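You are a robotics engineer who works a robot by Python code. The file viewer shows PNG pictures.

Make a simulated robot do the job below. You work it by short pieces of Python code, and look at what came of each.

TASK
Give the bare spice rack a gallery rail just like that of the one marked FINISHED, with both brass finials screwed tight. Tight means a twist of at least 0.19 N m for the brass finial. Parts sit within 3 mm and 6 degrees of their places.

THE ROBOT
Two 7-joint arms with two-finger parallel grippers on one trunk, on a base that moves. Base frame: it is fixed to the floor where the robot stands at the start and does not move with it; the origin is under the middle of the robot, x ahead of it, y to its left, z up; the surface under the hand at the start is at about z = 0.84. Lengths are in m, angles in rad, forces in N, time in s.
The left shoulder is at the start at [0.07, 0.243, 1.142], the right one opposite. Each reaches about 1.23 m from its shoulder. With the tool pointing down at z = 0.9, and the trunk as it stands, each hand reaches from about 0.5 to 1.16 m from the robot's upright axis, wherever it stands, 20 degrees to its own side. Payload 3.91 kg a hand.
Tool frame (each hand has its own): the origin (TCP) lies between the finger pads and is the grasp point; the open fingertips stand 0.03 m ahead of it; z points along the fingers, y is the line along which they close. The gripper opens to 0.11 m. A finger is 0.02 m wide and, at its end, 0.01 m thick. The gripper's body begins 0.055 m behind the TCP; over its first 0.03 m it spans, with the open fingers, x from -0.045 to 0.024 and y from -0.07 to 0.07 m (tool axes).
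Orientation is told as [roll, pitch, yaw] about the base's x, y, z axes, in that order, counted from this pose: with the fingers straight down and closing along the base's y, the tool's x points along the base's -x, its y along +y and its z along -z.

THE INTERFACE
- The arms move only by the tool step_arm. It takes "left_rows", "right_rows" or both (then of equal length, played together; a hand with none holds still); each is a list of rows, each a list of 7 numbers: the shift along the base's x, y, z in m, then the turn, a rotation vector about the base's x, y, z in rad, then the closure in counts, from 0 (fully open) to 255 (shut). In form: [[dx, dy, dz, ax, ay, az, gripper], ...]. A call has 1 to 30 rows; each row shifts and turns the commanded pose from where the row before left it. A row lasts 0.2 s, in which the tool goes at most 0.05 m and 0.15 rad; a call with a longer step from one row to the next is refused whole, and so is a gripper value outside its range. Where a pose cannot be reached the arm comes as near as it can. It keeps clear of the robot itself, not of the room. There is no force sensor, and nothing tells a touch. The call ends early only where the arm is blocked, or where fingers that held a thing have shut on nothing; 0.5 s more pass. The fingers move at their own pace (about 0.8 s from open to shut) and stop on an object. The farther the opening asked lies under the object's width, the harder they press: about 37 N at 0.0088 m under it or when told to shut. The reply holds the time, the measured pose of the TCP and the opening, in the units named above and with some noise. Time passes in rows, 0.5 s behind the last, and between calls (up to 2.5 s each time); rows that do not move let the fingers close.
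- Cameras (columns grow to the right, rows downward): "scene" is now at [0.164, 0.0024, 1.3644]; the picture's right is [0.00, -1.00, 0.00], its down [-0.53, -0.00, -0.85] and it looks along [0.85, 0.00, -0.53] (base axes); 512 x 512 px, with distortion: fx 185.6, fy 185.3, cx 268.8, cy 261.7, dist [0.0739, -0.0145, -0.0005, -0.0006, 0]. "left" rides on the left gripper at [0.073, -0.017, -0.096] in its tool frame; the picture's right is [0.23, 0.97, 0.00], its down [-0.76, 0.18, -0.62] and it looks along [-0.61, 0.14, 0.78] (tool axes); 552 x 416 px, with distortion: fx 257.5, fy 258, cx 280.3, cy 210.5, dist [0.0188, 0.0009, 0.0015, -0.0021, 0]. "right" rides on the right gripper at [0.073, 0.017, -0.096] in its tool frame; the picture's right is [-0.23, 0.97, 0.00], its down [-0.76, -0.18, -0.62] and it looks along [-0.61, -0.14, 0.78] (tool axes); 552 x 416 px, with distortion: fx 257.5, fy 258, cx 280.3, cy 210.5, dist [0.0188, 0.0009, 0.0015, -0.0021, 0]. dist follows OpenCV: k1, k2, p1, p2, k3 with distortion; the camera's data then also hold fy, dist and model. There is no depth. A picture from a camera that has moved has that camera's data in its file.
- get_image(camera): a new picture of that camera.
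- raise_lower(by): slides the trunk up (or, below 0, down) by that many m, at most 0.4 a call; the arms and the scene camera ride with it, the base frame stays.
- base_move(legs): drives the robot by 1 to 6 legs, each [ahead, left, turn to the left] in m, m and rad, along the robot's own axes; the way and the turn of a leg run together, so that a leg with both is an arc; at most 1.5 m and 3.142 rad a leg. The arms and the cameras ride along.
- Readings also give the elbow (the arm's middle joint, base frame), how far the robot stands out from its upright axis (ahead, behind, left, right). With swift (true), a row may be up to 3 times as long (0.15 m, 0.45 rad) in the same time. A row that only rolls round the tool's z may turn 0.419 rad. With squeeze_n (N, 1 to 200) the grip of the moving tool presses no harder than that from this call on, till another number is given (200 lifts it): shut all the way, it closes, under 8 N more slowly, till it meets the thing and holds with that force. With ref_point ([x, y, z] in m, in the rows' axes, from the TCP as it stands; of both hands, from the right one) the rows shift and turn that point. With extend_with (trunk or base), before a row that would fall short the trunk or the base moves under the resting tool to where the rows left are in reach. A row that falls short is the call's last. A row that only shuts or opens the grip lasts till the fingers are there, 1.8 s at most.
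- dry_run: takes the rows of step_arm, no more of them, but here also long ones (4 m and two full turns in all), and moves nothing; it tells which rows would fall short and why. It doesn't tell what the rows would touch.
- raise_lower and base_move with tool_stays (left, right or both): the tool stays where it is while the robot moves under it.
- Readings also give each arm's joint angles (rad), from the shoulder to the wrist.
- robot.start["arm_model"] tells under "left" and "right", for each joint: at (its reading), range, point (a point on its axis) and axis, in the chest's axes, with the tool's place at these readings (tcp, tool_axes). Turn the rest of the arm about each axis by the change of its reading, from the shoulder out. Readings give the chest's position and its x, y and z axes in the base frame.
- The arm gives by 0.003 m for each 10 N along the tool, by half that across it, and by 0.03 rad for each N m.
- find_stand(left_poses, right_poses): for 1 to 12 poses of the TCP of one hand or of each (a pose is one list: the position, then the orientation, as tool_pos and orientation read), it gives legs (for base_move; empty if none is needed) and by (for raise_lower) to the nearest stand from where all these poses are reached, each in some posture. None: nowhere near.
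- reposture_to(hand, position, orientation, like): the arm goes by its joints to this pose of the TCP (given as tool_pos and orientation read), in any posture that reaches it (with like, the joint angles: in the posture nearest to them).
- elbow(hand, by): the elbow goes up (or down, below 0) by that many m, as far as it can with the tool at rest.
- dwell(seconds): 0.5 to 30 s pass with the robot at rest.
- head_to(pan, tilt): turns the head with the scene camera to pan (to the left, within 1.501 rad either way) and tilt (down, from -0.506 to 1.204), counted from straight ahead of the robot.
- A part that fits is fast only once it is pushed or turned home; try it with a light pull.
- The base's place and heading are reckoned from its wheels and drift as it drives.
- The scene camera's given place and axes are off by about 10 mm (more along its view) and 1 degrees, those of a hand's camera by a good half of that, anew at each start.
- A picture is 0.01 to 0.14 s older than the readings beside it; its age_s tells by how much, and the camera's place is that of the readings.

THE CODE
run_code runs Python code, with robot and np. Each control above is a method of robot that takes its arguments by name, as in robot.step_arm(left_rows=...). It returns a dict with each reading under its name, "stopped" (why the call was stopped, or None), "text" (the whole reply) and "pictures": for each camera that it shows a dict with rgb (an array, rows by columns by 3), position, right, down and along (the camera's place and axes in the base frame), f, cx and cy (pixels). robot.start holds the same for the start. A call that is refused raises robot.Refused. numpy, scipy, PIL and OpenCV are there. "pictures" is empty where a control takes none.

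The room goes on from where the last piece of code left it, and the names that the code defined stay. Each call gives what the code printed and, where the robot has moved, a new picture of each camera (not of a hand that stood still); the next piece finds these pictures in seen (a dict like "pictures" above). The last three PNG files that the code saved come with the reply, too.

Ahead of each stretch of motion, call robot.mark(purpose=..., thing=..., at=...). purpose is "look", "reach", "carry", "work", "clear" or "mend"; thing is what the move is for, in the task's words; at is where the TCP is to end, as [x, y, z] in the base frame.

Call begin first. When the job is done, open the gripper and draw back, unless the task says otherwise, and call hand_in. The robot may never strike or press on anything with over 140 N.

Request:
begin()

```text
The code runs in /workdir/runs/start0.
time_s: 0.0
left_tool_pos: [0.5959, 0.3917, 1.1382]
left_orientation: [0.001, 0.002, 0.0]
left_width: 0.1099
left_joint angles: [1.354, 1.192, -0.894, 2.133, 1.759, -2.011, 0.953]
left_elbow: [0.2942, 0.7328, 1.1159]
right_tool_pos: [0.6207, -0.1623, 1.1918]
right_orientation: [-0.002, 0.001, -0.001]
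right_width: 0.1101
right_joint angles: [1.585, 0.766, -1.066, 2.066, -1.307, 2.011, -1.78]
right_elbow: [0.4812, -0.5926, 1.165]
trunk travel left (down, up): [-0.587, 0.353]
robot x, y, heading: [0.0031, -0.0009, 0.003]
stands out: [0.675, 0.27, 0.83, 0.685]
chest position: [0.0104, 0.0018, 1.1407]
chest axes: [[1.0, 0.0, -0.0084], [0.0, 1.0, -0.0015], [0.0084, 0.0015, 1.0]]
head pan, tilt: [0.003, 0.553]
at 0 s; pictures: scene, right, left
```

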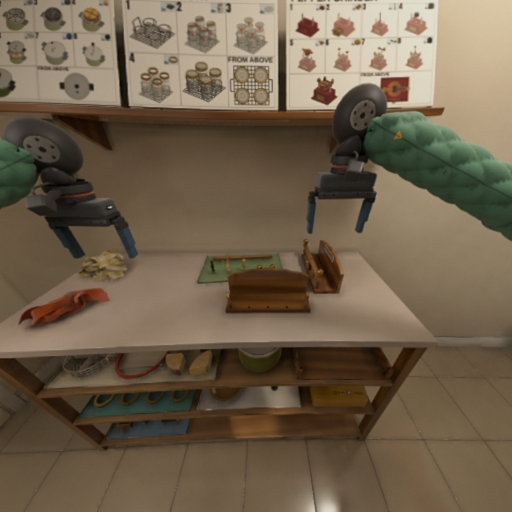

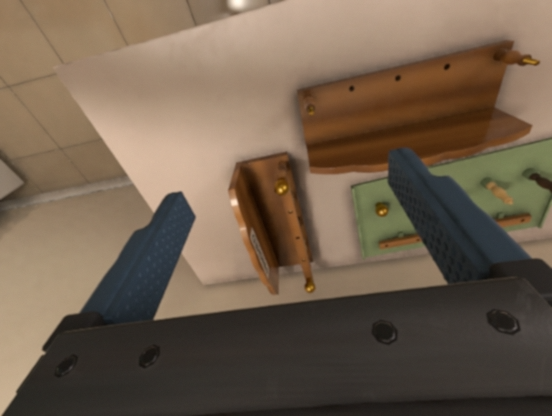

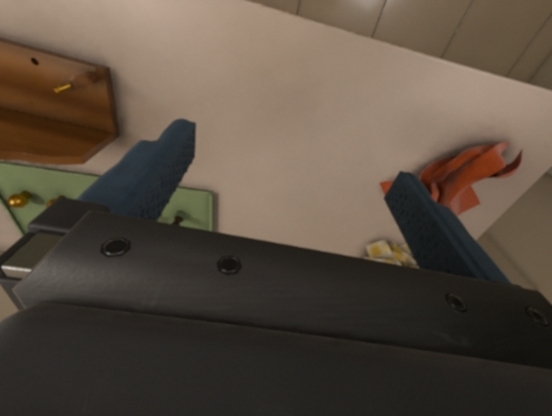

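```python
from PIL import Image
import cv2, json
print(robot.start.keys())
print(robot.start['arm_model'])
P0=robot.start['pictures']
for k,p in P0.items():
    print(k,{a:(b if a!='rgb' else b.shape) for a,b in p.items()})
def crop(p,box,s,name):
    im=Image.fromarray(np.asarray(p['rgb']).astype(np.uint8)).crop(box)
    im=im.resize((int(im.width*s),int(im.height*s)),Image.BICUBIC); im.save(name)
crop(P0['scene'],(185,225,365,330),6,'a.png')
crop(P0['right'],(210,20,552,310),3.5,'b.png')
crop(P0['left'],(0,20,250,250),4,'c.png')
```

```text
dict_keys(['stopped', 'text', 'time_s', 'left_tool_pos', 'left_orientation', 'left_width', 'left_joint angles', 'left_elbow', 'right_tool_pos', 'right_orientation', 'right_width', 'right_joint angles', 'right_elbow', 'trunk travel left (down, up)', 'robot x, y, heading', 'stands out', 'chest position', 'chest axes', 'head pan, tilt', 'pictures', 'arm_model'])
{'left': {'at': [1.35455, 1.19276, -0.89448, 2.13192, 1.75929, -2.00992, 0.95312], 'range': [[-1.15192, 2.96706], [-0.40143, 2.56563], [-2.56563, 2.56563], [0.03491, 2.51327], [-2.86234, 2.86234], [-2.00713, 2.00713], [-3.00197, 3.00197]], 'point': [[0.0604, 0.1542, 0.0015], [0.0604, 0.2408, 0.0016], [0.119, 0.3916, -0.0105], [0.2869, 0.7328, -0.0217], [0.3975, 0.6382, 0.054], [0.5732, 0.3874, 0.2005], [0.574, 0.3875, 0.1455]], 'axis': [[0.0, -1.0, -0.0015], [0.2063, -0.0014, 0.9785], [-0.3612, -0.9295, 0.0748], [0.4084, -0.2298, -0.8834], [-0.5175, 0.7389, -0.4314], [-0.8151, -0.5791, -0.0141], [-0.0156, -0.0024, 0.9999]], 'slides': [False, False, False, False, False, False, False], 'tcp': [0.5761, 0.3879, 0.0105], 'tool_axes': [[-0.9999, -0.0001, -0.0156], [-0.0001, 1.0, 0.0024], [0.0156, 0.0024, -0.9999]]}, 'right': {'at': [1.58441, 0.76585, -1.06709, 2.06577, -1.30795, 2.01044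, -1.78076], 'range': [[-1.15192, 2.96706], [-0.40143, 2.56563], [-2.56563, 2.56563], [0.03491, 2.51327], [-2.86234, 2.86234], [-2.00713, 2.00713], [-3.00197, 3.00197]], 'point': [[0.0604, -0.1576, 0.001], [0.0604, -0.2442, 0.0009], [0.1773, -0.3566, 0.0033], [0.4723, -0.5956, 0.0273], [0.5355, -0.4659, 0.1053], [0.5974, -0.1658, 0.2513], [0.5982, -0.1657, 0.1963]], 'axis': [[0.0, -1.0, -0.0015], [0.022, 0.0015, -0.9998], [0.7206, -0.6932, 0.0148], [-0.3537, -0.3492, 0.8677], [0.1824, 0.8842, 0.4301], [-0.9778, 0.209, -0.015], [0.0157, 0.0017, -0.9999]], 'slides': [False, False, False, False, False, False, False], 'tcp': [0.6004, -0.1655, 0.0613], 'tool_axes': [[-0.9999, 0.0005, -0.0157], [0.0005, 1.0, 0.0017], [0.0157, 0.0017, -0.9999]]}}
scene {'position': array([0.164 , 0.0024, 1.3644]), 'right': array([ 0.0039, -1.    ,  0.0014]), 'down': array([-0.5329, -0.0033, -0.8462]), 'along': array([ 0.8462,  0.0025, -0.5329]), 'f': 185.6, 'cx': 268.8, 'cy': 261.7, 'fy': 185.3, 'dist': array([ 0.0739, -0.0145, -0.0005, -0.0006,  0.    ]), 'model': 'radial', 'age_s': 0.053, 'rgb': (512, 512, 3)}
right {'position': array([ 0.5482, -0.1447,  1.2888]), 'right': array([ 2.293e-01,  9.733e-01, -7.000e-04]), 'down': array([ 0.7615, -0.1789,  0.623 ]), 'along': array([ 0.6063, -0.1434, -0.7822]), 'f': 257.5, 'cx': 280.3, 'cy': 210.5, 'fy': 258.0, 'dist': array([ 0.0188,  0.0009,  0.0015, -0.0021,  0.    ]), 'model': 'radial', 'age_s': 0.031, 'rgb': (416, 552, 3)}
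left {'position': array([0.5229, 0.3744, 1.2352]), 'right': array([-2.270e-01,  9.739e-01, -3.000e-04]), 'down': array([0.7618, 0.1778, 0.6229]), 'along': array([ 0.6068,  0.1412, -0.7822]), 'f': 257.5, 'cx': 280.3, 'cy': 210.5, 'fy': 258.0, 'dist': array([ 0.0188,  0.0009,  0.0015, -0.0021,  0.    ]), 'model': 'radial', 'age_s': 0.036, 'rgb': (416, 552, 3)}
at 0 s; pictures: a.png, b.png, c.png
```

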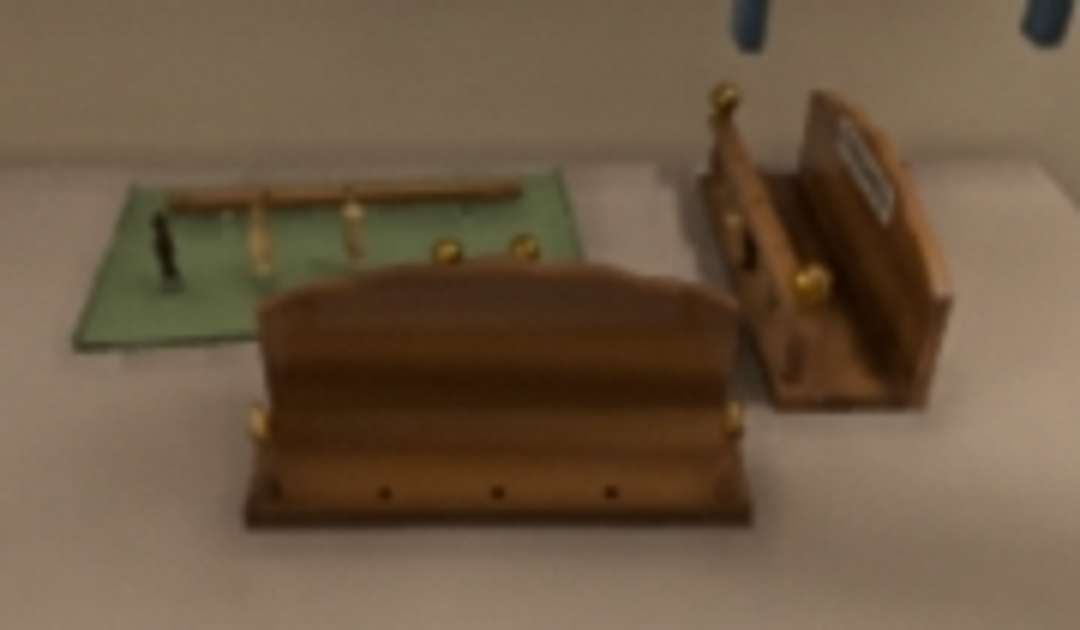

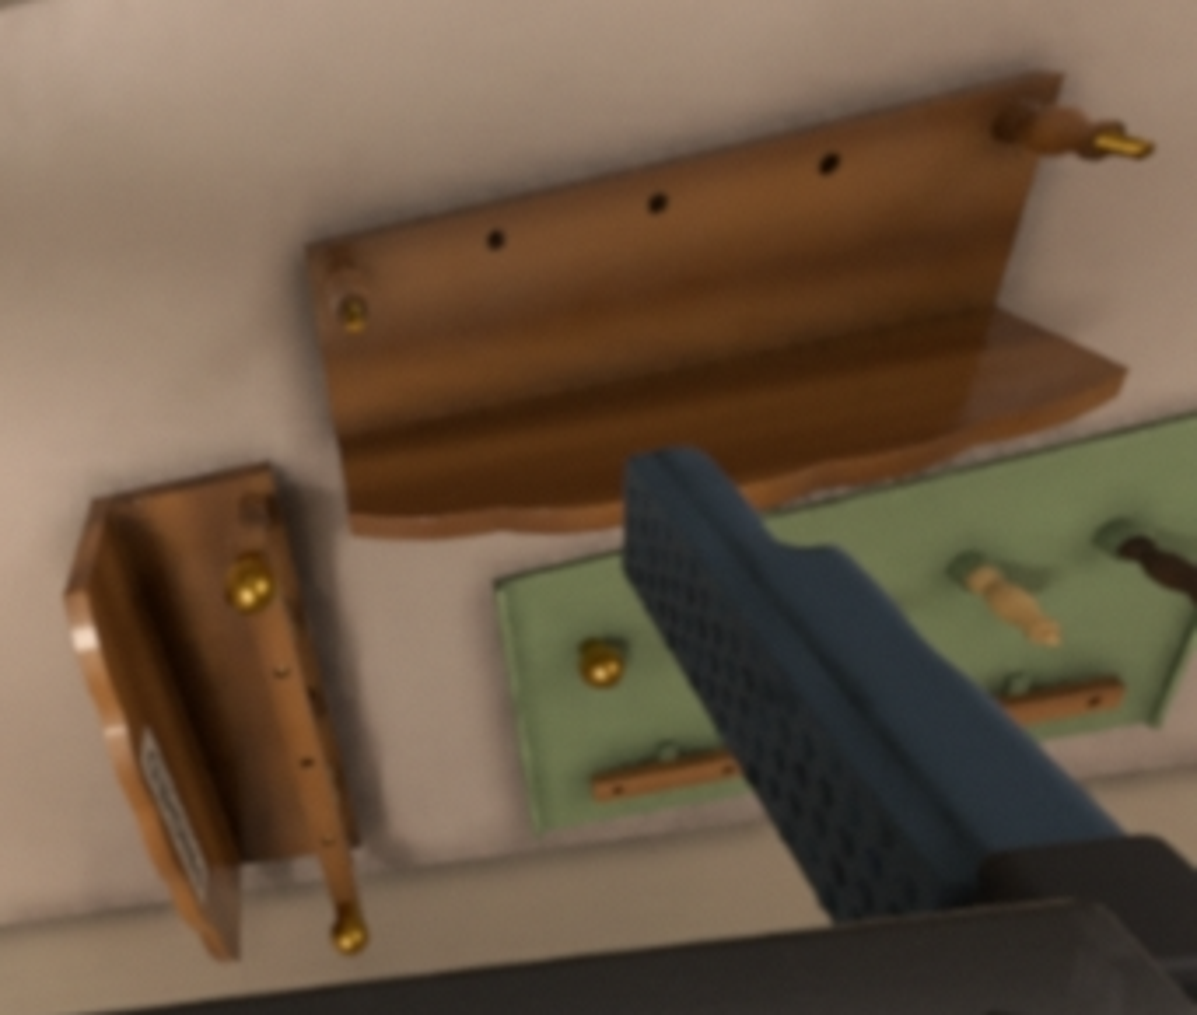

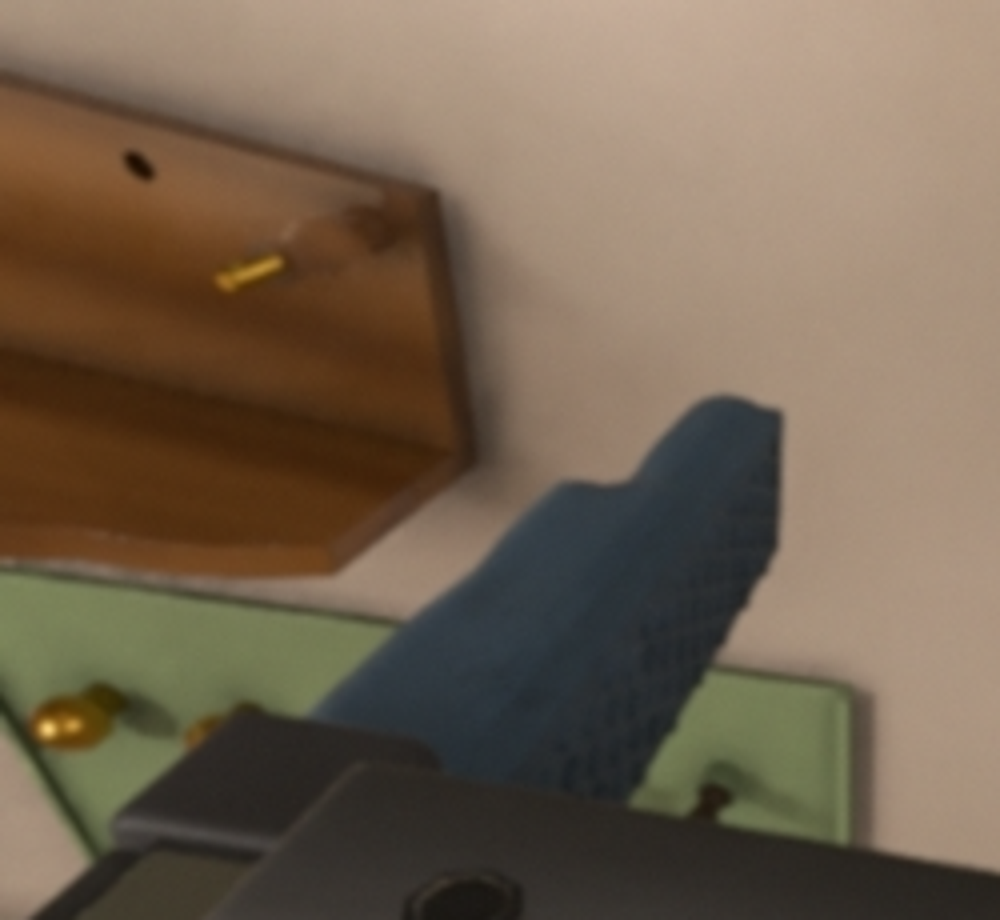

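```python
from scipy.spatial.transform import Rotation as Rot
np.set_printoptions(precision=4,suppress=True,linewidth=160)
def Kof(p): return np.array([[p['f'],0,p['cx']],[0,p['fy'],p['cy']],[0,0,1.]])
def Rof(p): return np.stack([p['right'],p['down'],p['along']],1)
def ray(p,uv):
    n=cv2.undistortPoints(np.array([[uv]],float),Kof(p),np.array(p['dist'],float))[0,0]
    d=Rof(p)@np.array([n[0],n[1],1.]); return np.array(p['position'],float),d/np.linalg.norm(d)
def onz(p,uv,z):
    o,d=ray(p,uv); return o+d*(z-o[2])/d[2]
def proj(p,X):
    X=np.atleast_2d(np.array(X,float)); c=(X-p['position'])@Rof(p)
    uv,_=cv2.projectPoints(c.reshape(-1,1,3),np.zeros(3),np.zeros(3),Kof(p),np.array(p['dist'],float))
    return uv.reshape(-1,2)
def tri(obs):
    A=np.zeros((3,3));b=np.zeros(3);rs=[]
    for p,uv in obs:
        o,d=ray(p,uv);M=np.eye(3)-np.outer(d,d);A+=M;b+=M@o;rs.append((o,M))
    X=np.linalg.solve(A,b); return X,[float(np.linalg.norm(M@(X-o))) for o,M in rs]
def snap(cam,n=6):
    ps=[]
    for i in range(n):
        r=robot.get_image(camera=cam); ps.append(r['pictures'][cam])
    p=dict(ps[-1]); p['rgb']=np.mean([q['rgb'].astype(float) for q in ps],0)
    for k in ['position','right','down','along']: p[k]=np.mean([q[k] for q in ps],0)
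    p['_r']=r
    return p
r=robot.get_image(camera='scene'); print(r['text'], r.keys())
S0=snap('scene',10);R0=snap('right',10);L0=snap('left',10)
print(S0['_r']['text'])
def crop(p,box,s,name,gam=1.0,grid=0,pts=None):
    from PIL import ImageDraw
    a=np.asarray(p['rgb']).astype(float)/255
    a=np.clip(a,0,1)**gam*255
    x0,y0,x1,y1=box
    M=np.array([[s,0,-x0*s],[0,s,-y0*s]],float)  # pixel centre u -> (u-x0)*s
    b=cv2.warpAffine(a.astype(np.float32),M,(int((x1-x0)*s),int((y1-y0)*s)),flags=cv2.INTER_CUBIC)
    im=Image.fromarray(np.clip(b,0,255).astype(np.uint8)); d=ImageDraw.Draw(im)
    if grid:
        for u in range(int(np.ceil(x0/grid)*grid),x1,grid):
            d.line([((u-x0)*s,0),((u-x0)*s,8)],fill=(0,255,255)); d.text(((u-x0)*s+2,8),str(u),fill=(0,255,255))
        for v in range(int(np.ceil(y0/grid)*grid),y1,grid):
            d.line([(0,(v-y0)*s),(8,(v-y0)*s)],fill=(0,255,255)); d.text((10,(v-y0)*s-5),str(v),fill=(0,255,255))
    if pts is not None:
        for u,v in pts:
            x=(u-x0)*s;y=(v-y0)*s; d.ellipse([x-1.5,y-1.5,x+1.5,y+1.5],fill=(0,255,255))
    im.save(name)
crop(S0,(290,230,355,300),14,'a.png',0.7,10)
crop(R0,(220,140,330,305),7,'b.png',0.7,10)
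crop(S0,(190,245,290,290),11,'c.png',0.7,10)
```

```text
taken dict_keys(['stopped', 'text', 'taken', 'pictures'])
taken
at 0 s; pictures: a.png, b.png, c.png
```

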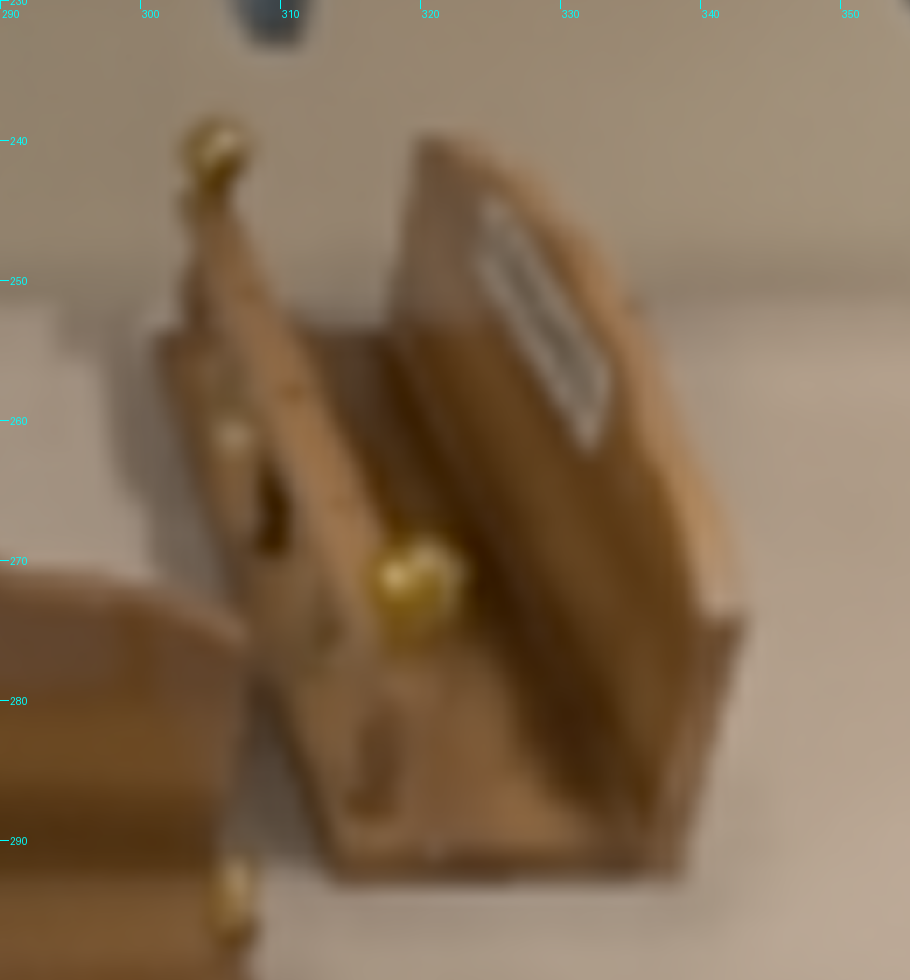

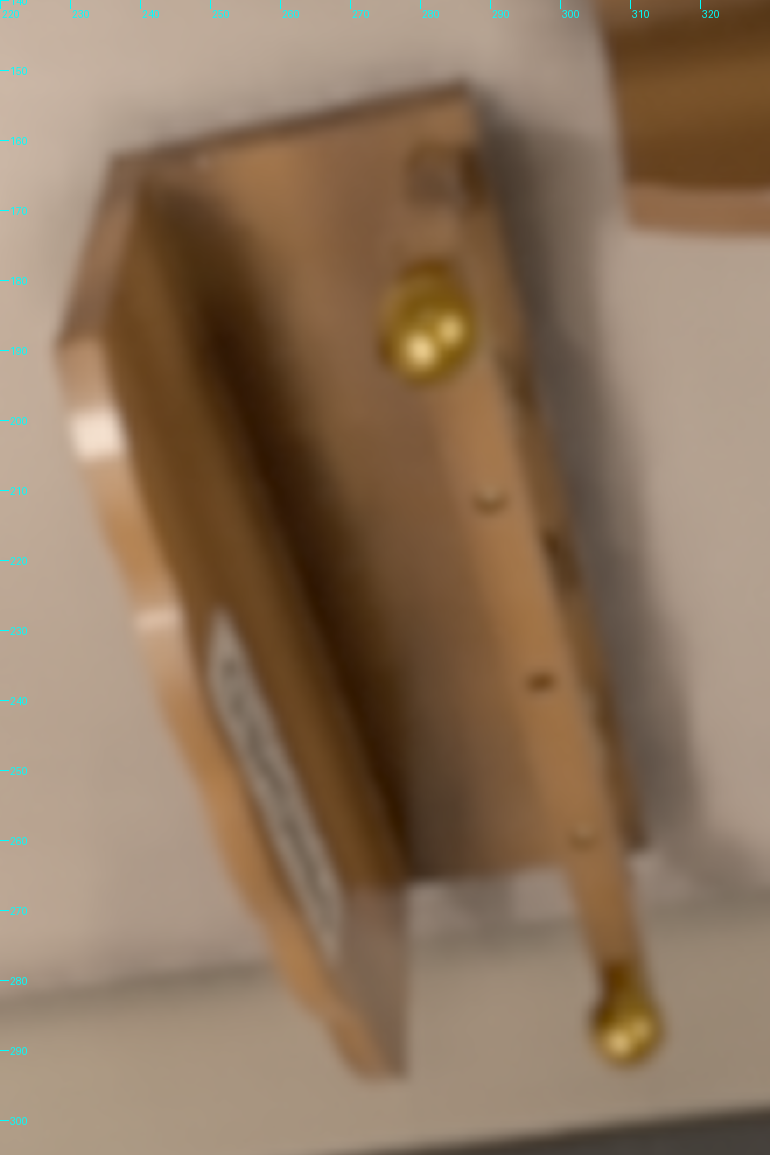

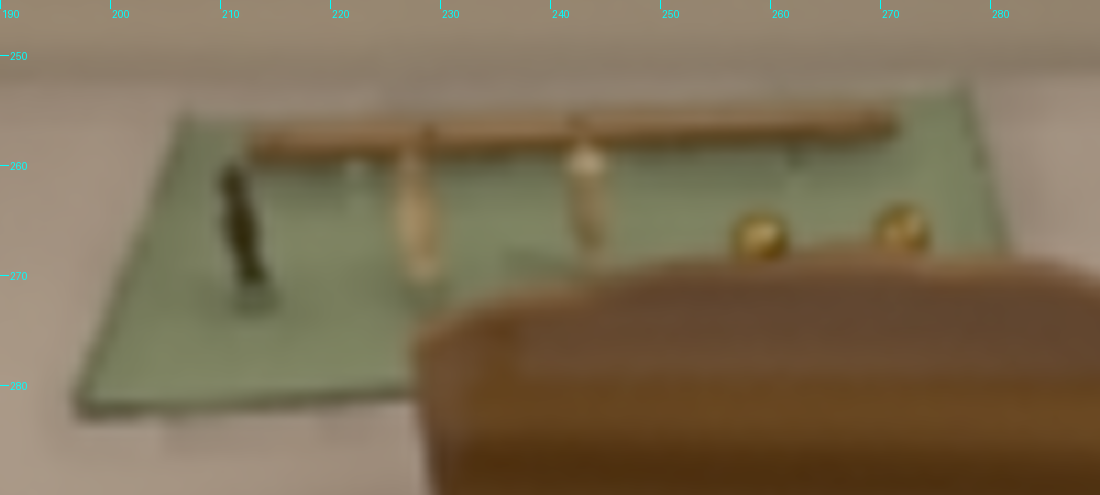

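```python
crop(R0,(290,30,552,140),4.5,'a.png',0.8,20)
crop(R0,(340,130,552,270),5.5,'b.png',0.8,20)
crop(L0,(0,30,230,240),5,'c.png',0.7,20)
```

```text
at 0 s; pictures: a.png, b.png, c.png
```

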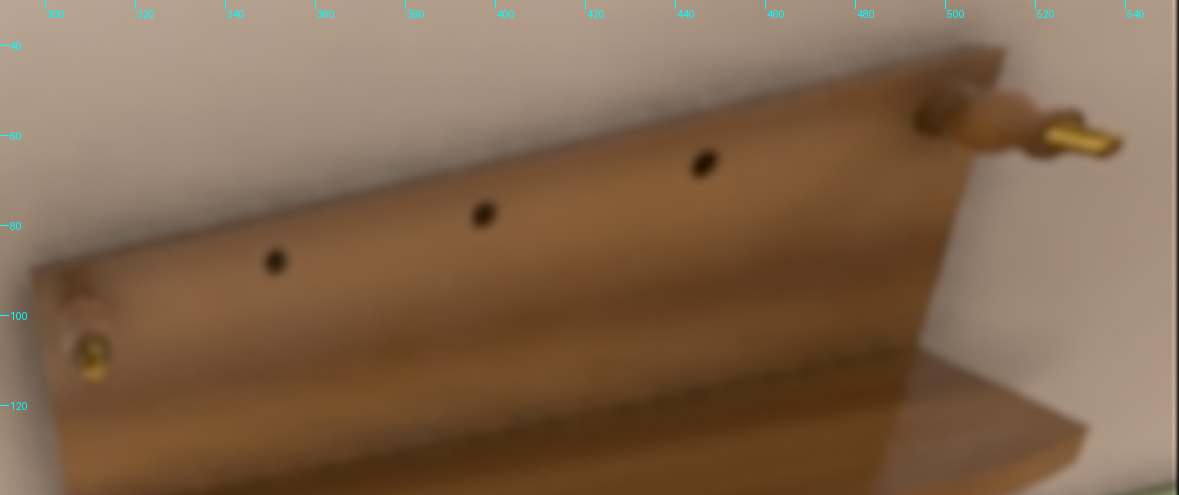

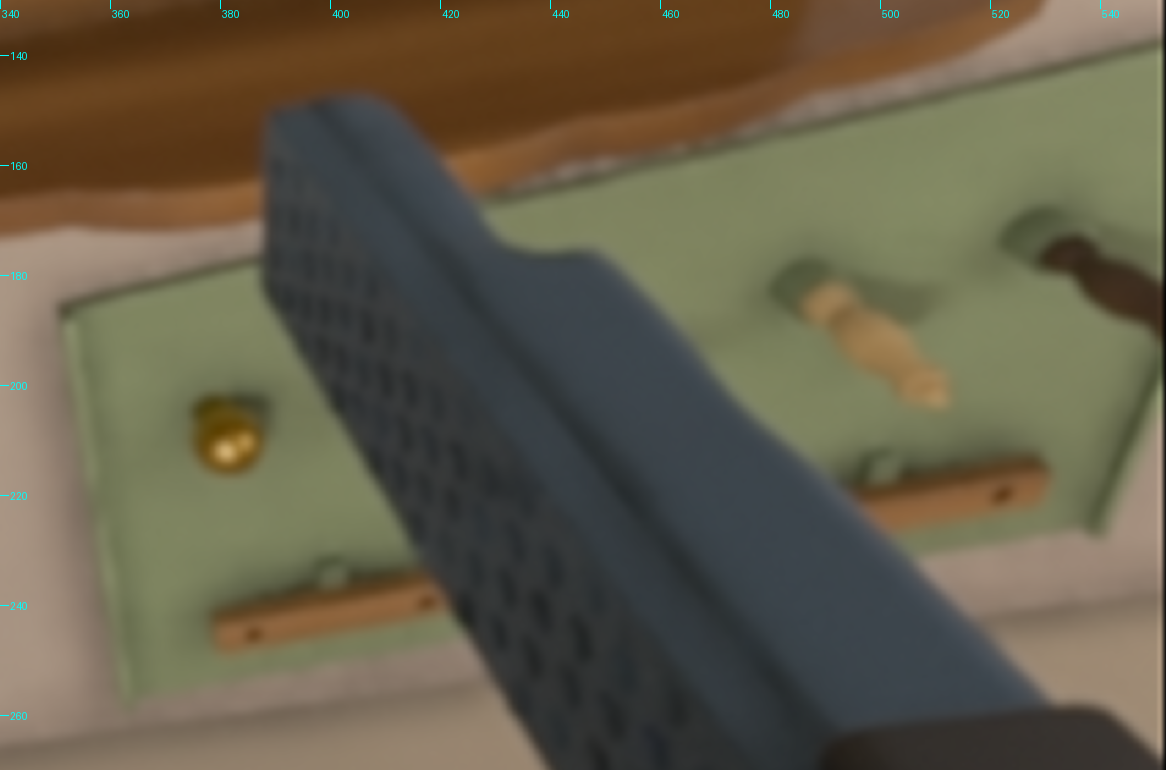

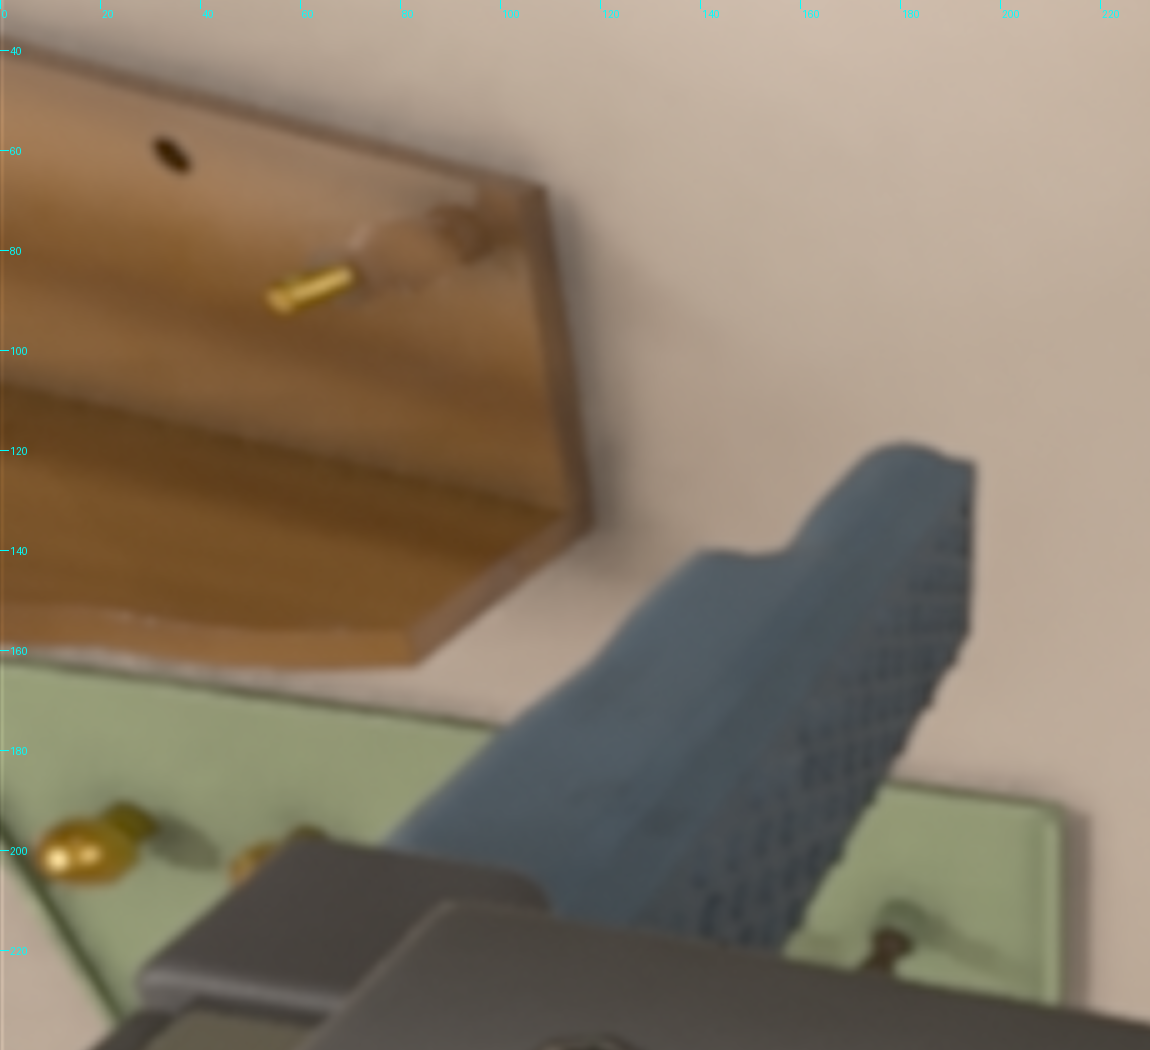

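```python
crop(S0,(220,262,316,318),11,'a.png',0.7,10)
print('holeL',tri([(R0,(446.5,66.3)),(L0,(34.4,61))]), tri([(R0,(446.5,66.3)),(L0,(34.4,61)),(S0,(248.7,306.8))]))
print('studL top',tri([(R0,(536,62.3)),(L0,(55.5,89.8))]))
print('studL bot',tri([(R0,(524,59.7)),(L0,(69,85))]))
print('finR',tri([(R0,(381.5,210)),(L0,(17.5,200.3))]),tri([(R0,(381.5,210)),(L0,(17.5,200.3)),(S0,(272,266))]))
print('dark foot',tri([(R0,(534.5,176)),(L0,(178,218.6))]))
for uv in [(351.2,88),(397.5,77.5),(446.5,66.3)]: print(onz(R0,uv,0.855))
print('fin near',tri([(R0,(281,187.5)),(S0,(319.8,271.7))]))
print('fin far',tri([(R0,(309.5,287)),(S0,(305.4,240.8))]))
print('studR top',tri([(R0,(311,112.5)),(S0,(306.7,292.5))]))
print('backL top',tri([(R0,(531.5,125)),(L0,(81,156))]))
print('rail R',tri([(R0,(379,246)),(S0,(271.5,256))]),'rail L',tri([(R0,(530,218.5)),(S0,(212.5,258))]))
print('light1 top',tri([(R0,(510.5,202.5)),(S0,(227,258))]))
for uv in [(352,187),(363,258),(541,227)]: print(onz(R0,uv,0.845))
```

```text
holeL (array([0.6656, 0.0788, 0.8497]), [0.010963115415937724, 0.010963115415937532]) (array([0.6654, 0.0788, 0.849 ]), [0.011269524600736417, 0.010664571882464093, 0.0006835495632453446])
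studL top (array([0.6664, 0.1456, 0.9216]), [0.010481105229833103, 0.010481105229833207])
studL bot (array([0.6664, 0.147 , 0.9002]), [0.011045839706945008, 0.011045839706945164])
finR (array([ 0.9093, -0.018 ,  0.8634]), [0.011941797968712876, 0.011941797968712793]) (array([ 0.9079, -0.0149,  0.8674]), [0.010831356301306704, 0.013743516993269578, 0.00529070828796081])
dark foot (array([0.892 , 0.256 , 0.8617]), [0.011948868367102438, 0.011948868367102244])
[ 0.6724 -0.0605  0.855 ]
[0.6739 0.0087 0.855 ]
[0.6754 0.0781 0.855 ]
fin near (array([ 0.7771, -0.1991,  0.9321]), [0.001422071891942536, 0.0014220718919425478])
fin far (array([ 1.0768, -0.1952,  0.9222]), [0.0029534605041451434, 0.002953460504145048])
studR top (array([ 0.6747, -0.1313,  0.9126]), [0.001789197230958689, 0.0017891972309587007])
backL top (array([0.7438, 0.1581, 0.9312]), [0.01173065960351014, 0.01173065960351025])
rail R (array([ 1.0734, -0.0101,  0.8302]), [0.00013151937952004297, 0.00013151937952009802]) rail L (array([1.0488, 0.3176, 0.8337]), [0.0033634082754844534, 0.0033634082754840093])
light1 top (array([0.926 , 0.204 , 0.9036]), [0.0009855519456136832, 0.00098555194561375])
[ 0.8659 -0.0685  0.845 ]
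[ 1.0927 -0.0543  0.845 ]
[1.074  0.3427 0.845 ]
at 0 s; pictures: a.png
```

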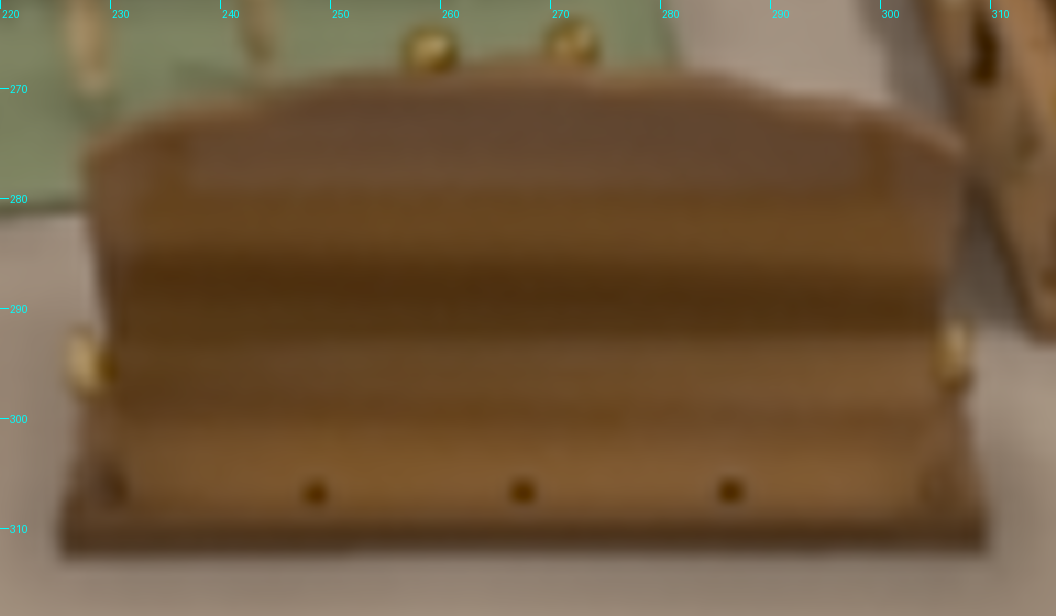

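```python
for i in range(4):
    p=robot.get_image(camera='right')['pictures']['right']; print(p['position'],p['along'],p['right'])
p0=np.array(robot.start['right_tool_pos'])
def dry(way,hand='right',start=None,yaw0=0):
    rows=[];c=np.array(start if start is not None else p0);y=yaw0
    for w in way:
        rows.append([float(v) for v in (np.array(w[:3])-c)]+[0,0,float(w[3]-y),100]);c=np.array(w[:3]);y=w[3]
    r=robot.dry_run(**{hand+'_rows':rows});print(r['text'])
dry([(0.895,0.256,1.0,0),(0.895,0.256,0.91,0),(0.895,0.256,1.05,0),(0.67,0.01,1.05,0),(0.67,0.01,0.91,0)])
dry([(0.67,0.01,1.05,0),(1.03,0.15,1.0,-1.57),(1.03,0.15,0.88,-1.57),(1.03,0.15,1.03,-1.57),(0.67,0.01,1.03,-1.57),(0.67,0.01,0.92,-1.57)])
dry([(0.67,0.01,1.05,0),(1.03,0.15,1.0,1.57),(1.03,0.15,0.88,1.57),(1.03,0.15,1.03,1.57),(0.67,0.01,1.03,1.57),(0.67,0.01,0.92,1.57)])
```

```text
[ 0.5482 -0.1447  1.2888] [ 0.6063 -0.1434 -0.7822] [ 0.2293  0.9733 -0.0007]
[ 0.5482 -0.1447  1.2888] [ 0.6063 -0.1434 -0.7822] [ 0.2293  0.9733 -0.0007]
[ 0.5482 -0.1447  1.2888] [ 0.6063 -0.1434 -0.7822] [ 0.2293  0.9733 -0.0007]
[ 0.5482 -0.1447  1.2888] [ 0.6063 -0.1434 -0.7822] [ 0.2293  0.9733 -0.0007]
every row is in reach
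every row is in reach
right hand would fall short: row 2, 3, 4, 5, 6 (row 2: joint 7 at its end (1 is at the shoulder); short by 0.159 m and 0.646 rad; another posture of the arm reaches the last pose; with extend_with the robot looks for a place from which the rows are in reach)
at 0 s; pictures: scene
```

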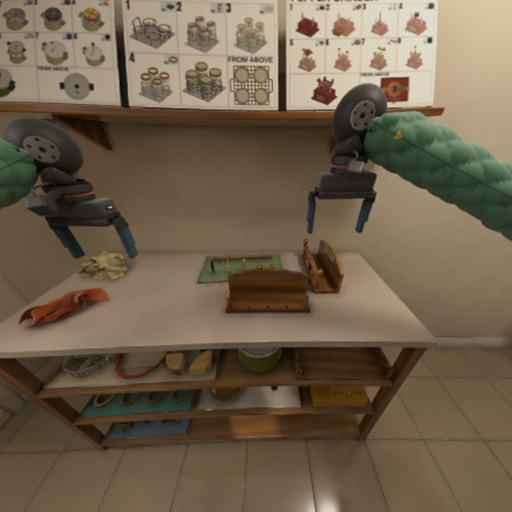

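```python
RB=np.diag([-1.,1,-1])
def Rtool(o): return Rot.from_euler('xyz',o).as_matrix()@RB
def cnt(w): return float(np.clip(255*(1-w/0.11),0,255))
ST={'right':dict(p=np.array(robot.start['right_tool_pos']),R=Rot.from_euler('xyz',[0,0,0]),g=0.),
    'left':dict(p=np.array(robot.start['left_tool_pos']),R=Rot.from_euler('xyz',[0,0,0]),g=0.)}
LOG=[];LAST=robot.start
def mkrows(way,hand='right',v=0.04,w=0.13):
    # way: list of dict(p=,yaw=,g=,v=,n=)
    s=ST[hand];p=s['p'].copy();R=s['R'];g=s['g'];rows=[]
    for q in way:
        p1=np.array(q.get('p',p),float); g1=q.get('g',g)
        if 'rv' in q: rv=np.array(q['rv'],float)
        elif 'o' in q: rv=(Rot.from_euler('xyz',q['o'])*R.inv()).as_rotvec()
        else: rv=np.zeros(3)
        n=q.get('n') or max(1,int(np.ceil(max(np.linalg.norm(p1-p)/q.get('v',v),np.linalg.norm(rv)/q.get('w',w))-1e-9)))
        for i in range(n):
            rows.append([float(a) for a in list((p1-p)/n)+list(rv/n)]+[float(round(g+(g1-g)*(i+1)/n))])
        p=p1;R=Rot.from_rotvec(rv)*R;g=g1
    return rows
def play(rows,hand='right',quiet=False,**kw):
    global LAST
    assert len(rows)<=30,len(rows)
    r=robot.step_arm(**{hand+'_rows':rows},**kw);LAST=r
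    s=ST[hand]
    for a in rows:
        s['p']=s['p']+np.array(a[:3]);s['R']=Rot.from_rotvec(a[3:6])*s['R'];s['g']=a[6]
    LOG.append((hand,s['p'].copy(),s['R'],{k:v for k,v in r.items() if k!='pictures'}))
    if not quiet:
        print('stopped',r['stopped'],'| cmd',s['p'],s['R'].as_euler('xyz'),'\n  meas',r[hand+'_tool_pos'],r[hand+'_orientation'],'err mm',(np.array(r[hand+'_tool_pos'])-s['p'])*1000,'w',r[hand+'_width'],'\n  q',r[hand+'_joint angles'],'chest',r['chest position'])
    return r
def go(way,hand='right',**kw): return play(mkrows(way,hand),hand,**kw)
V={'0':R0}; R0['rd']={k:v for k,v in robot.start.items() if k!='pictures'}; R0['cmd']=(ST['right']['p'].copy(),ST['right']['R'])
def view(name,n=8):
    p=snap('right',n);p['rd']={k:v for k,v in LAST.items() if k!='pictures'};p['cmd']=(ST['right']['p'].copy(),ST['right']['R']);V[name]=p;return p
def full(p,name,s=2,gam=0.8,pts=None): crop(p,(0,0,p['rgb'].shape[1],p['rgb'].shape[0]),s,name,gam,50,pts)
robot.mark(purpose='reach',thing='dark spindle',at=[0.895,0.256,0.91])
r=go([dict(p=(0.70,0.0,1.09),g=cnt(0.04))])
print(r['text'])
p=view('1');full(p,'a.png')
print(p['position'],r['pictures']['right']['position'] if r['pictures'] else None)
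```

```text
stopped None | cmd [0.7  0.   1.09] [0. 0. 0.] 
  meas [0.6976, 0.0011, 1.0917] [-0.005, 0.001, -0.001] err mm [-2.4  1.1  1.7] w 0.0398 
  q [1.695, 0.517, -1.44, 1.869, -1.417, 1.721, -1.768] chest [0.0107, 0.0031, 1.1418]
time_s: 2.5
left_tool_pos: [0.5955, 0.3919, 1.138]
left_orientation: [-0.001, 0.002, 0.0]
left_width: 0.1099
left_joint angles: [1.354, 1.192, -0.894, 2.135, 1.761, -2.011, 0.956]
left_elbow: [0.2961, 0.7362, 1.1173]
right_tool_pos: [0.6976, 0.0011, 1.0917]
right_orientation: [-0.005, 0.001, -0.001]
right_width: 0.0398
right_joint angles: [1.695, 0.517, -1.44, 1.869, -1.417, 1.721, -1.768]
right_elbow: [0.5545, -0.4784, 1.2088]
right joints allow a turn about the tool's z of: [4.887, -1.222]
trunk travel left (down, up): [-0.587, 0.353]
robot x, y, heading: [0.0031, -0.0009, 0.003]
stands out: [0.75, 0.27, 0.832, 0.554]
chest position: [0.0107, 0.0031, 1.1418]
chest axes: [[1.0, 0.0001, -0.009], [-0.0001, 1.0, -0.0026], [0.009, 0.0026, 1.0]]
head pan, tilt: [0.003, 0.553]
[0.6261 0.0178 1.1861] None
at 2 s; pictures: scene, right, a.png
```

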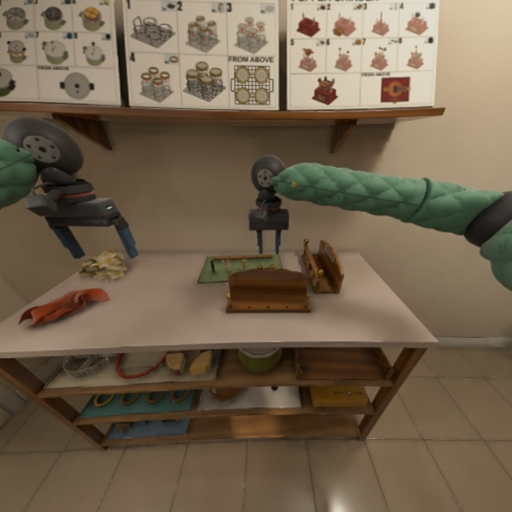

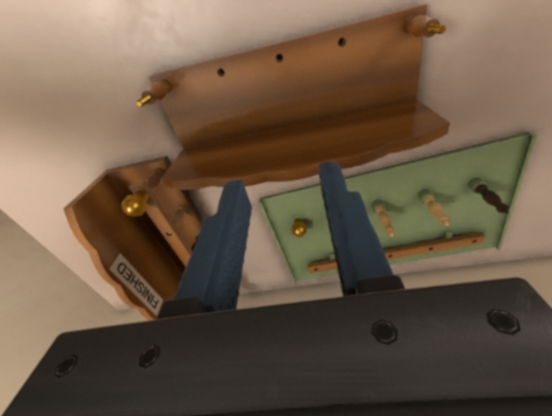

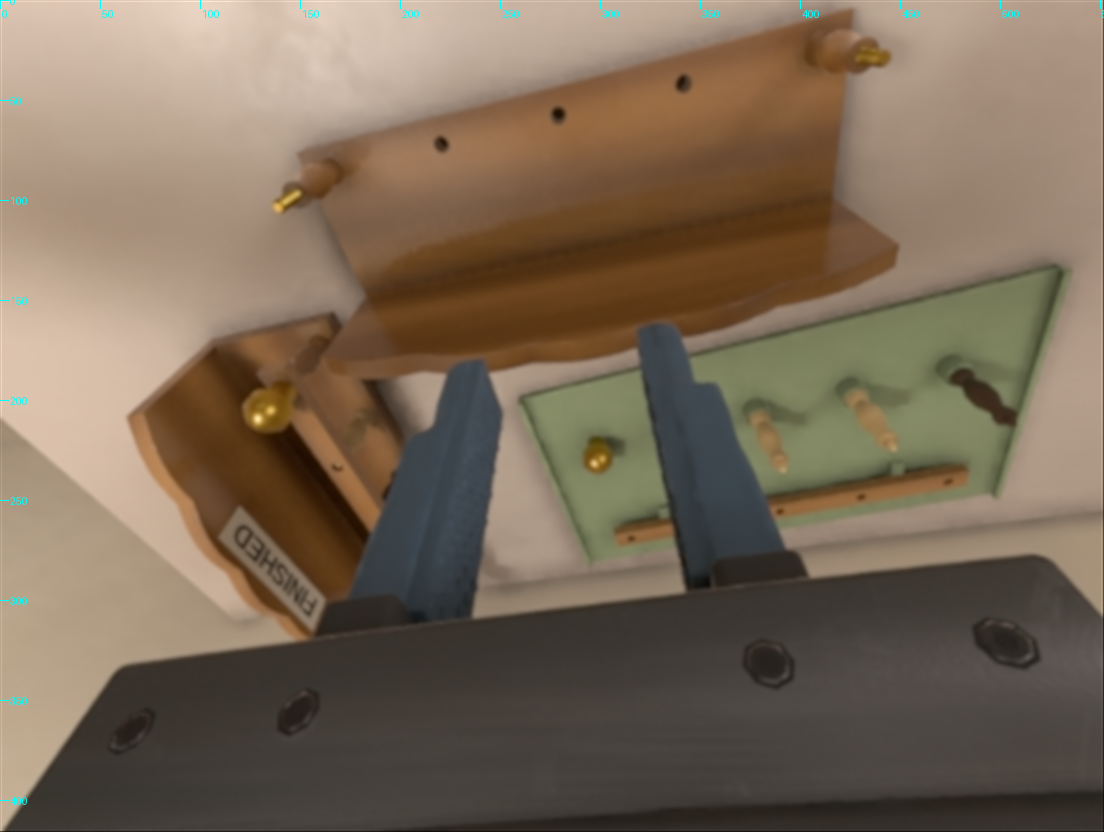

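```python
r=go([dict(p=(0.80,0.135,1.025))])
p=view('2');full(p,'a.png')
print(p['position'],p['along'],p['right'])
print(proj(p,[[0.777,-0.197,0.87],[1.06,-0.197,0.87]]))
crop(V['1'],(360,160,520,270),7,'b.png',0.8,20)
```

```text
stopped None | cmd [0.8   0.135 1.025] [0. 0. 0.] 
  meas [0.7989, 0.1342, 1.0251] [-0.008, 0.004, -0.003] err mm [-1.1 -0.8  0.1] w 0.0398 
  q [1.642, 0.236, -1.511, 1.497, -1.511, 1.651, -1.874] chest [0.012, 0.0059, 1.1394]
[0.7261 0.1526 1.1206] [ 0.6031 -0.1471 -0.784 ] [ 0.2286  0.9735 -0.0068]
[[-32.612  157.9951]
 [127.8228 304.1803]]
at 4 s; pictures: scene, right, a.png, b.png
```

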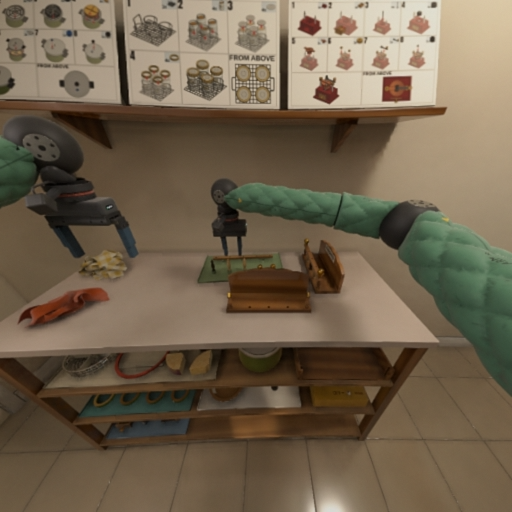

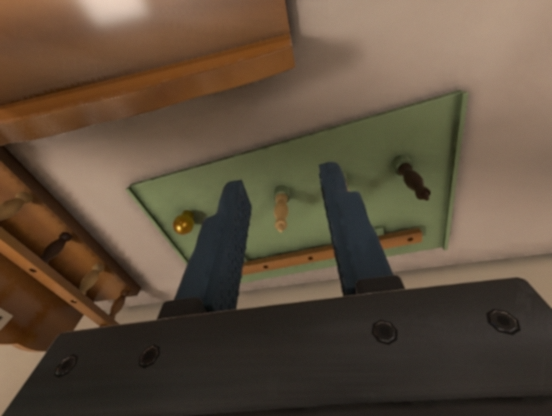

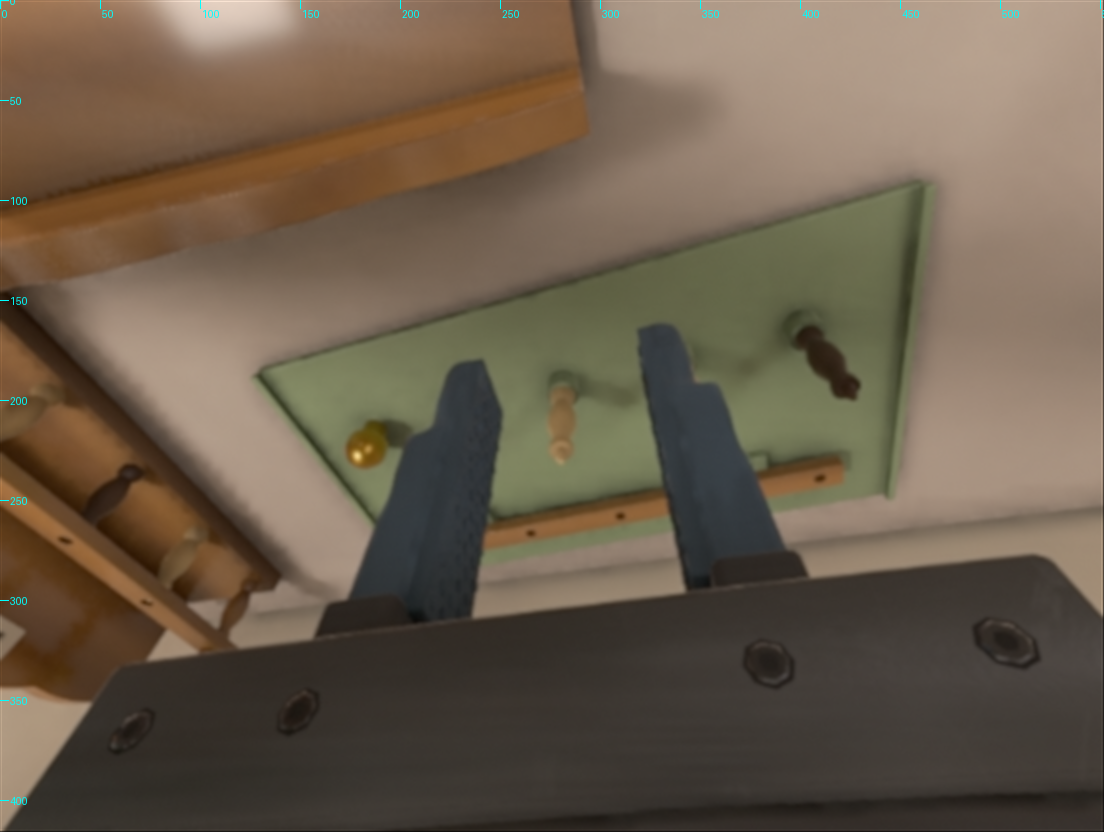

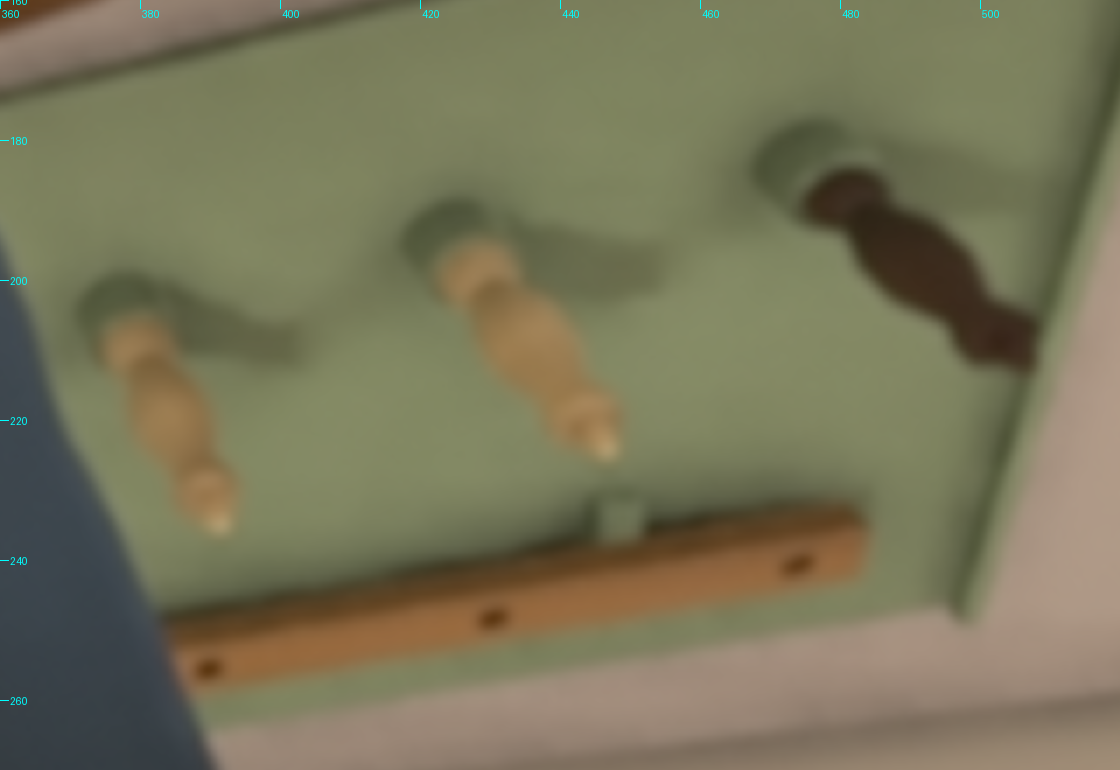

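```python
def blob(p,uv,r=5,ch=0,it=3):
    a=np.asarray(p['rgb'],float)[...,ch];u,v=uv
    Y,X=np.mgrid[:a.shape[0],:a.shape[1]]
    for i in range(it):
        d=np.hypot(X-u,Y-v);m=d<=r;ring=(d>r)&(d<=r+1.2)
        bg=np.median(a[ring]);w=np.clip(bg-a,0,None)*m;w=np.clip(w-0.25*w.max(),0,0.5*w.max())
        u,v=(w*X).sum()/w.sum(),(w*Y).sum()/w.sum()
    return np.array([u,v])
def sheet(items,name,h=14,s=10,cols=4,gam=0.75):
    from PIL import ImageDraw
    W=2*h*s;rows=(len(items)+cols-1)//cols
    im=Image.new('RGB',(W*cols,W*rows))
    for i,(lab,p,uv) in enumerate(items):
        uv=np.atleast_2d(uv)
        u,v=int(round(uv[0][0])),int(round(uv[0][1]))
        crop(p,(u-h,v-h,u+h,v+h),s,'/tmp/_t.bmp',gam,5 if h<20 else 10,uv)
        t=Image.open('/tmp/_t.bmp').copy();ImageDraw.Draw(t).text((W//2,W-14),lab,fill=(255,255,0))
        im.paste(t,((i%cols)*W,(i//cols)*W))
    im.save(name)
OB={}
def add(n,v,uv): OB.setdefault(n,{})[v]=np.array(uv,float)
for n,v,uv,r in [('hR','0',(351.2,88),4.5),('hM','0',(397.5,77.5),4.5),('hL','0',(446.5,66.3),5),
  ('hR','1',(220.5,72),6),('hM','1',(279,57.5),6),('hL','1',(341.5,41.8),6.5),
  ('r1','0',(386,245.3),2.2),('r2','0',(417.7,239.3),2.2),('r5','0',(522.4,220),2.8),
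  ('r1','1',(315.5,269.3),2.6),('r3','1',(389.8,255.4),2.6),('r4','1',(430.5,248.3),2.8),('r5','1',(474,240.8),3),
  ('r2','2',(265.5,266.5),3.3),('r3','2',(310.3,258),3.3),('r5','2',(410,239.3),3.6),
  ('fd','0',(297.3,237.4),2.8),('fd','2',(32.7,270),4.5)]:
    add(n,v,blob(V[v],uv,r))
add('finR','0',(381.5,210));add('finR','1',(299,229));add('finR','2',(183,223.7))
add('ffn','0',(280.8,187.7));add('ffn','1',(133.5,205))
add('sR','0',(311,112.3));add('sR','1',(139.5,103.3))
add('sL','0',(536,62.3));add('sL','1',(441,28.6))
add('t1','0',(510.5,202.5));add('t1','1',(446.6,224))
add('t2','1',(391.3,234.7));add('t2','2',(281,229.5))
add('td','1',(506.3,211.3));add('td','2',(426,197.3))
items=[(n+' '+v,V[v],uv) for n in OB for v,uv in OB[n].items()]
sheet(items[:18],'a.png',h=10,s=10,cols=6);sheet(items[18:],'b.png',h=15,s=10,cols=4)
crop(V['2'],(0,160,160,340),6,'c.png',0.6,20)
```

```text
at 4 s; pictures: a.png, b.png, c.png
```

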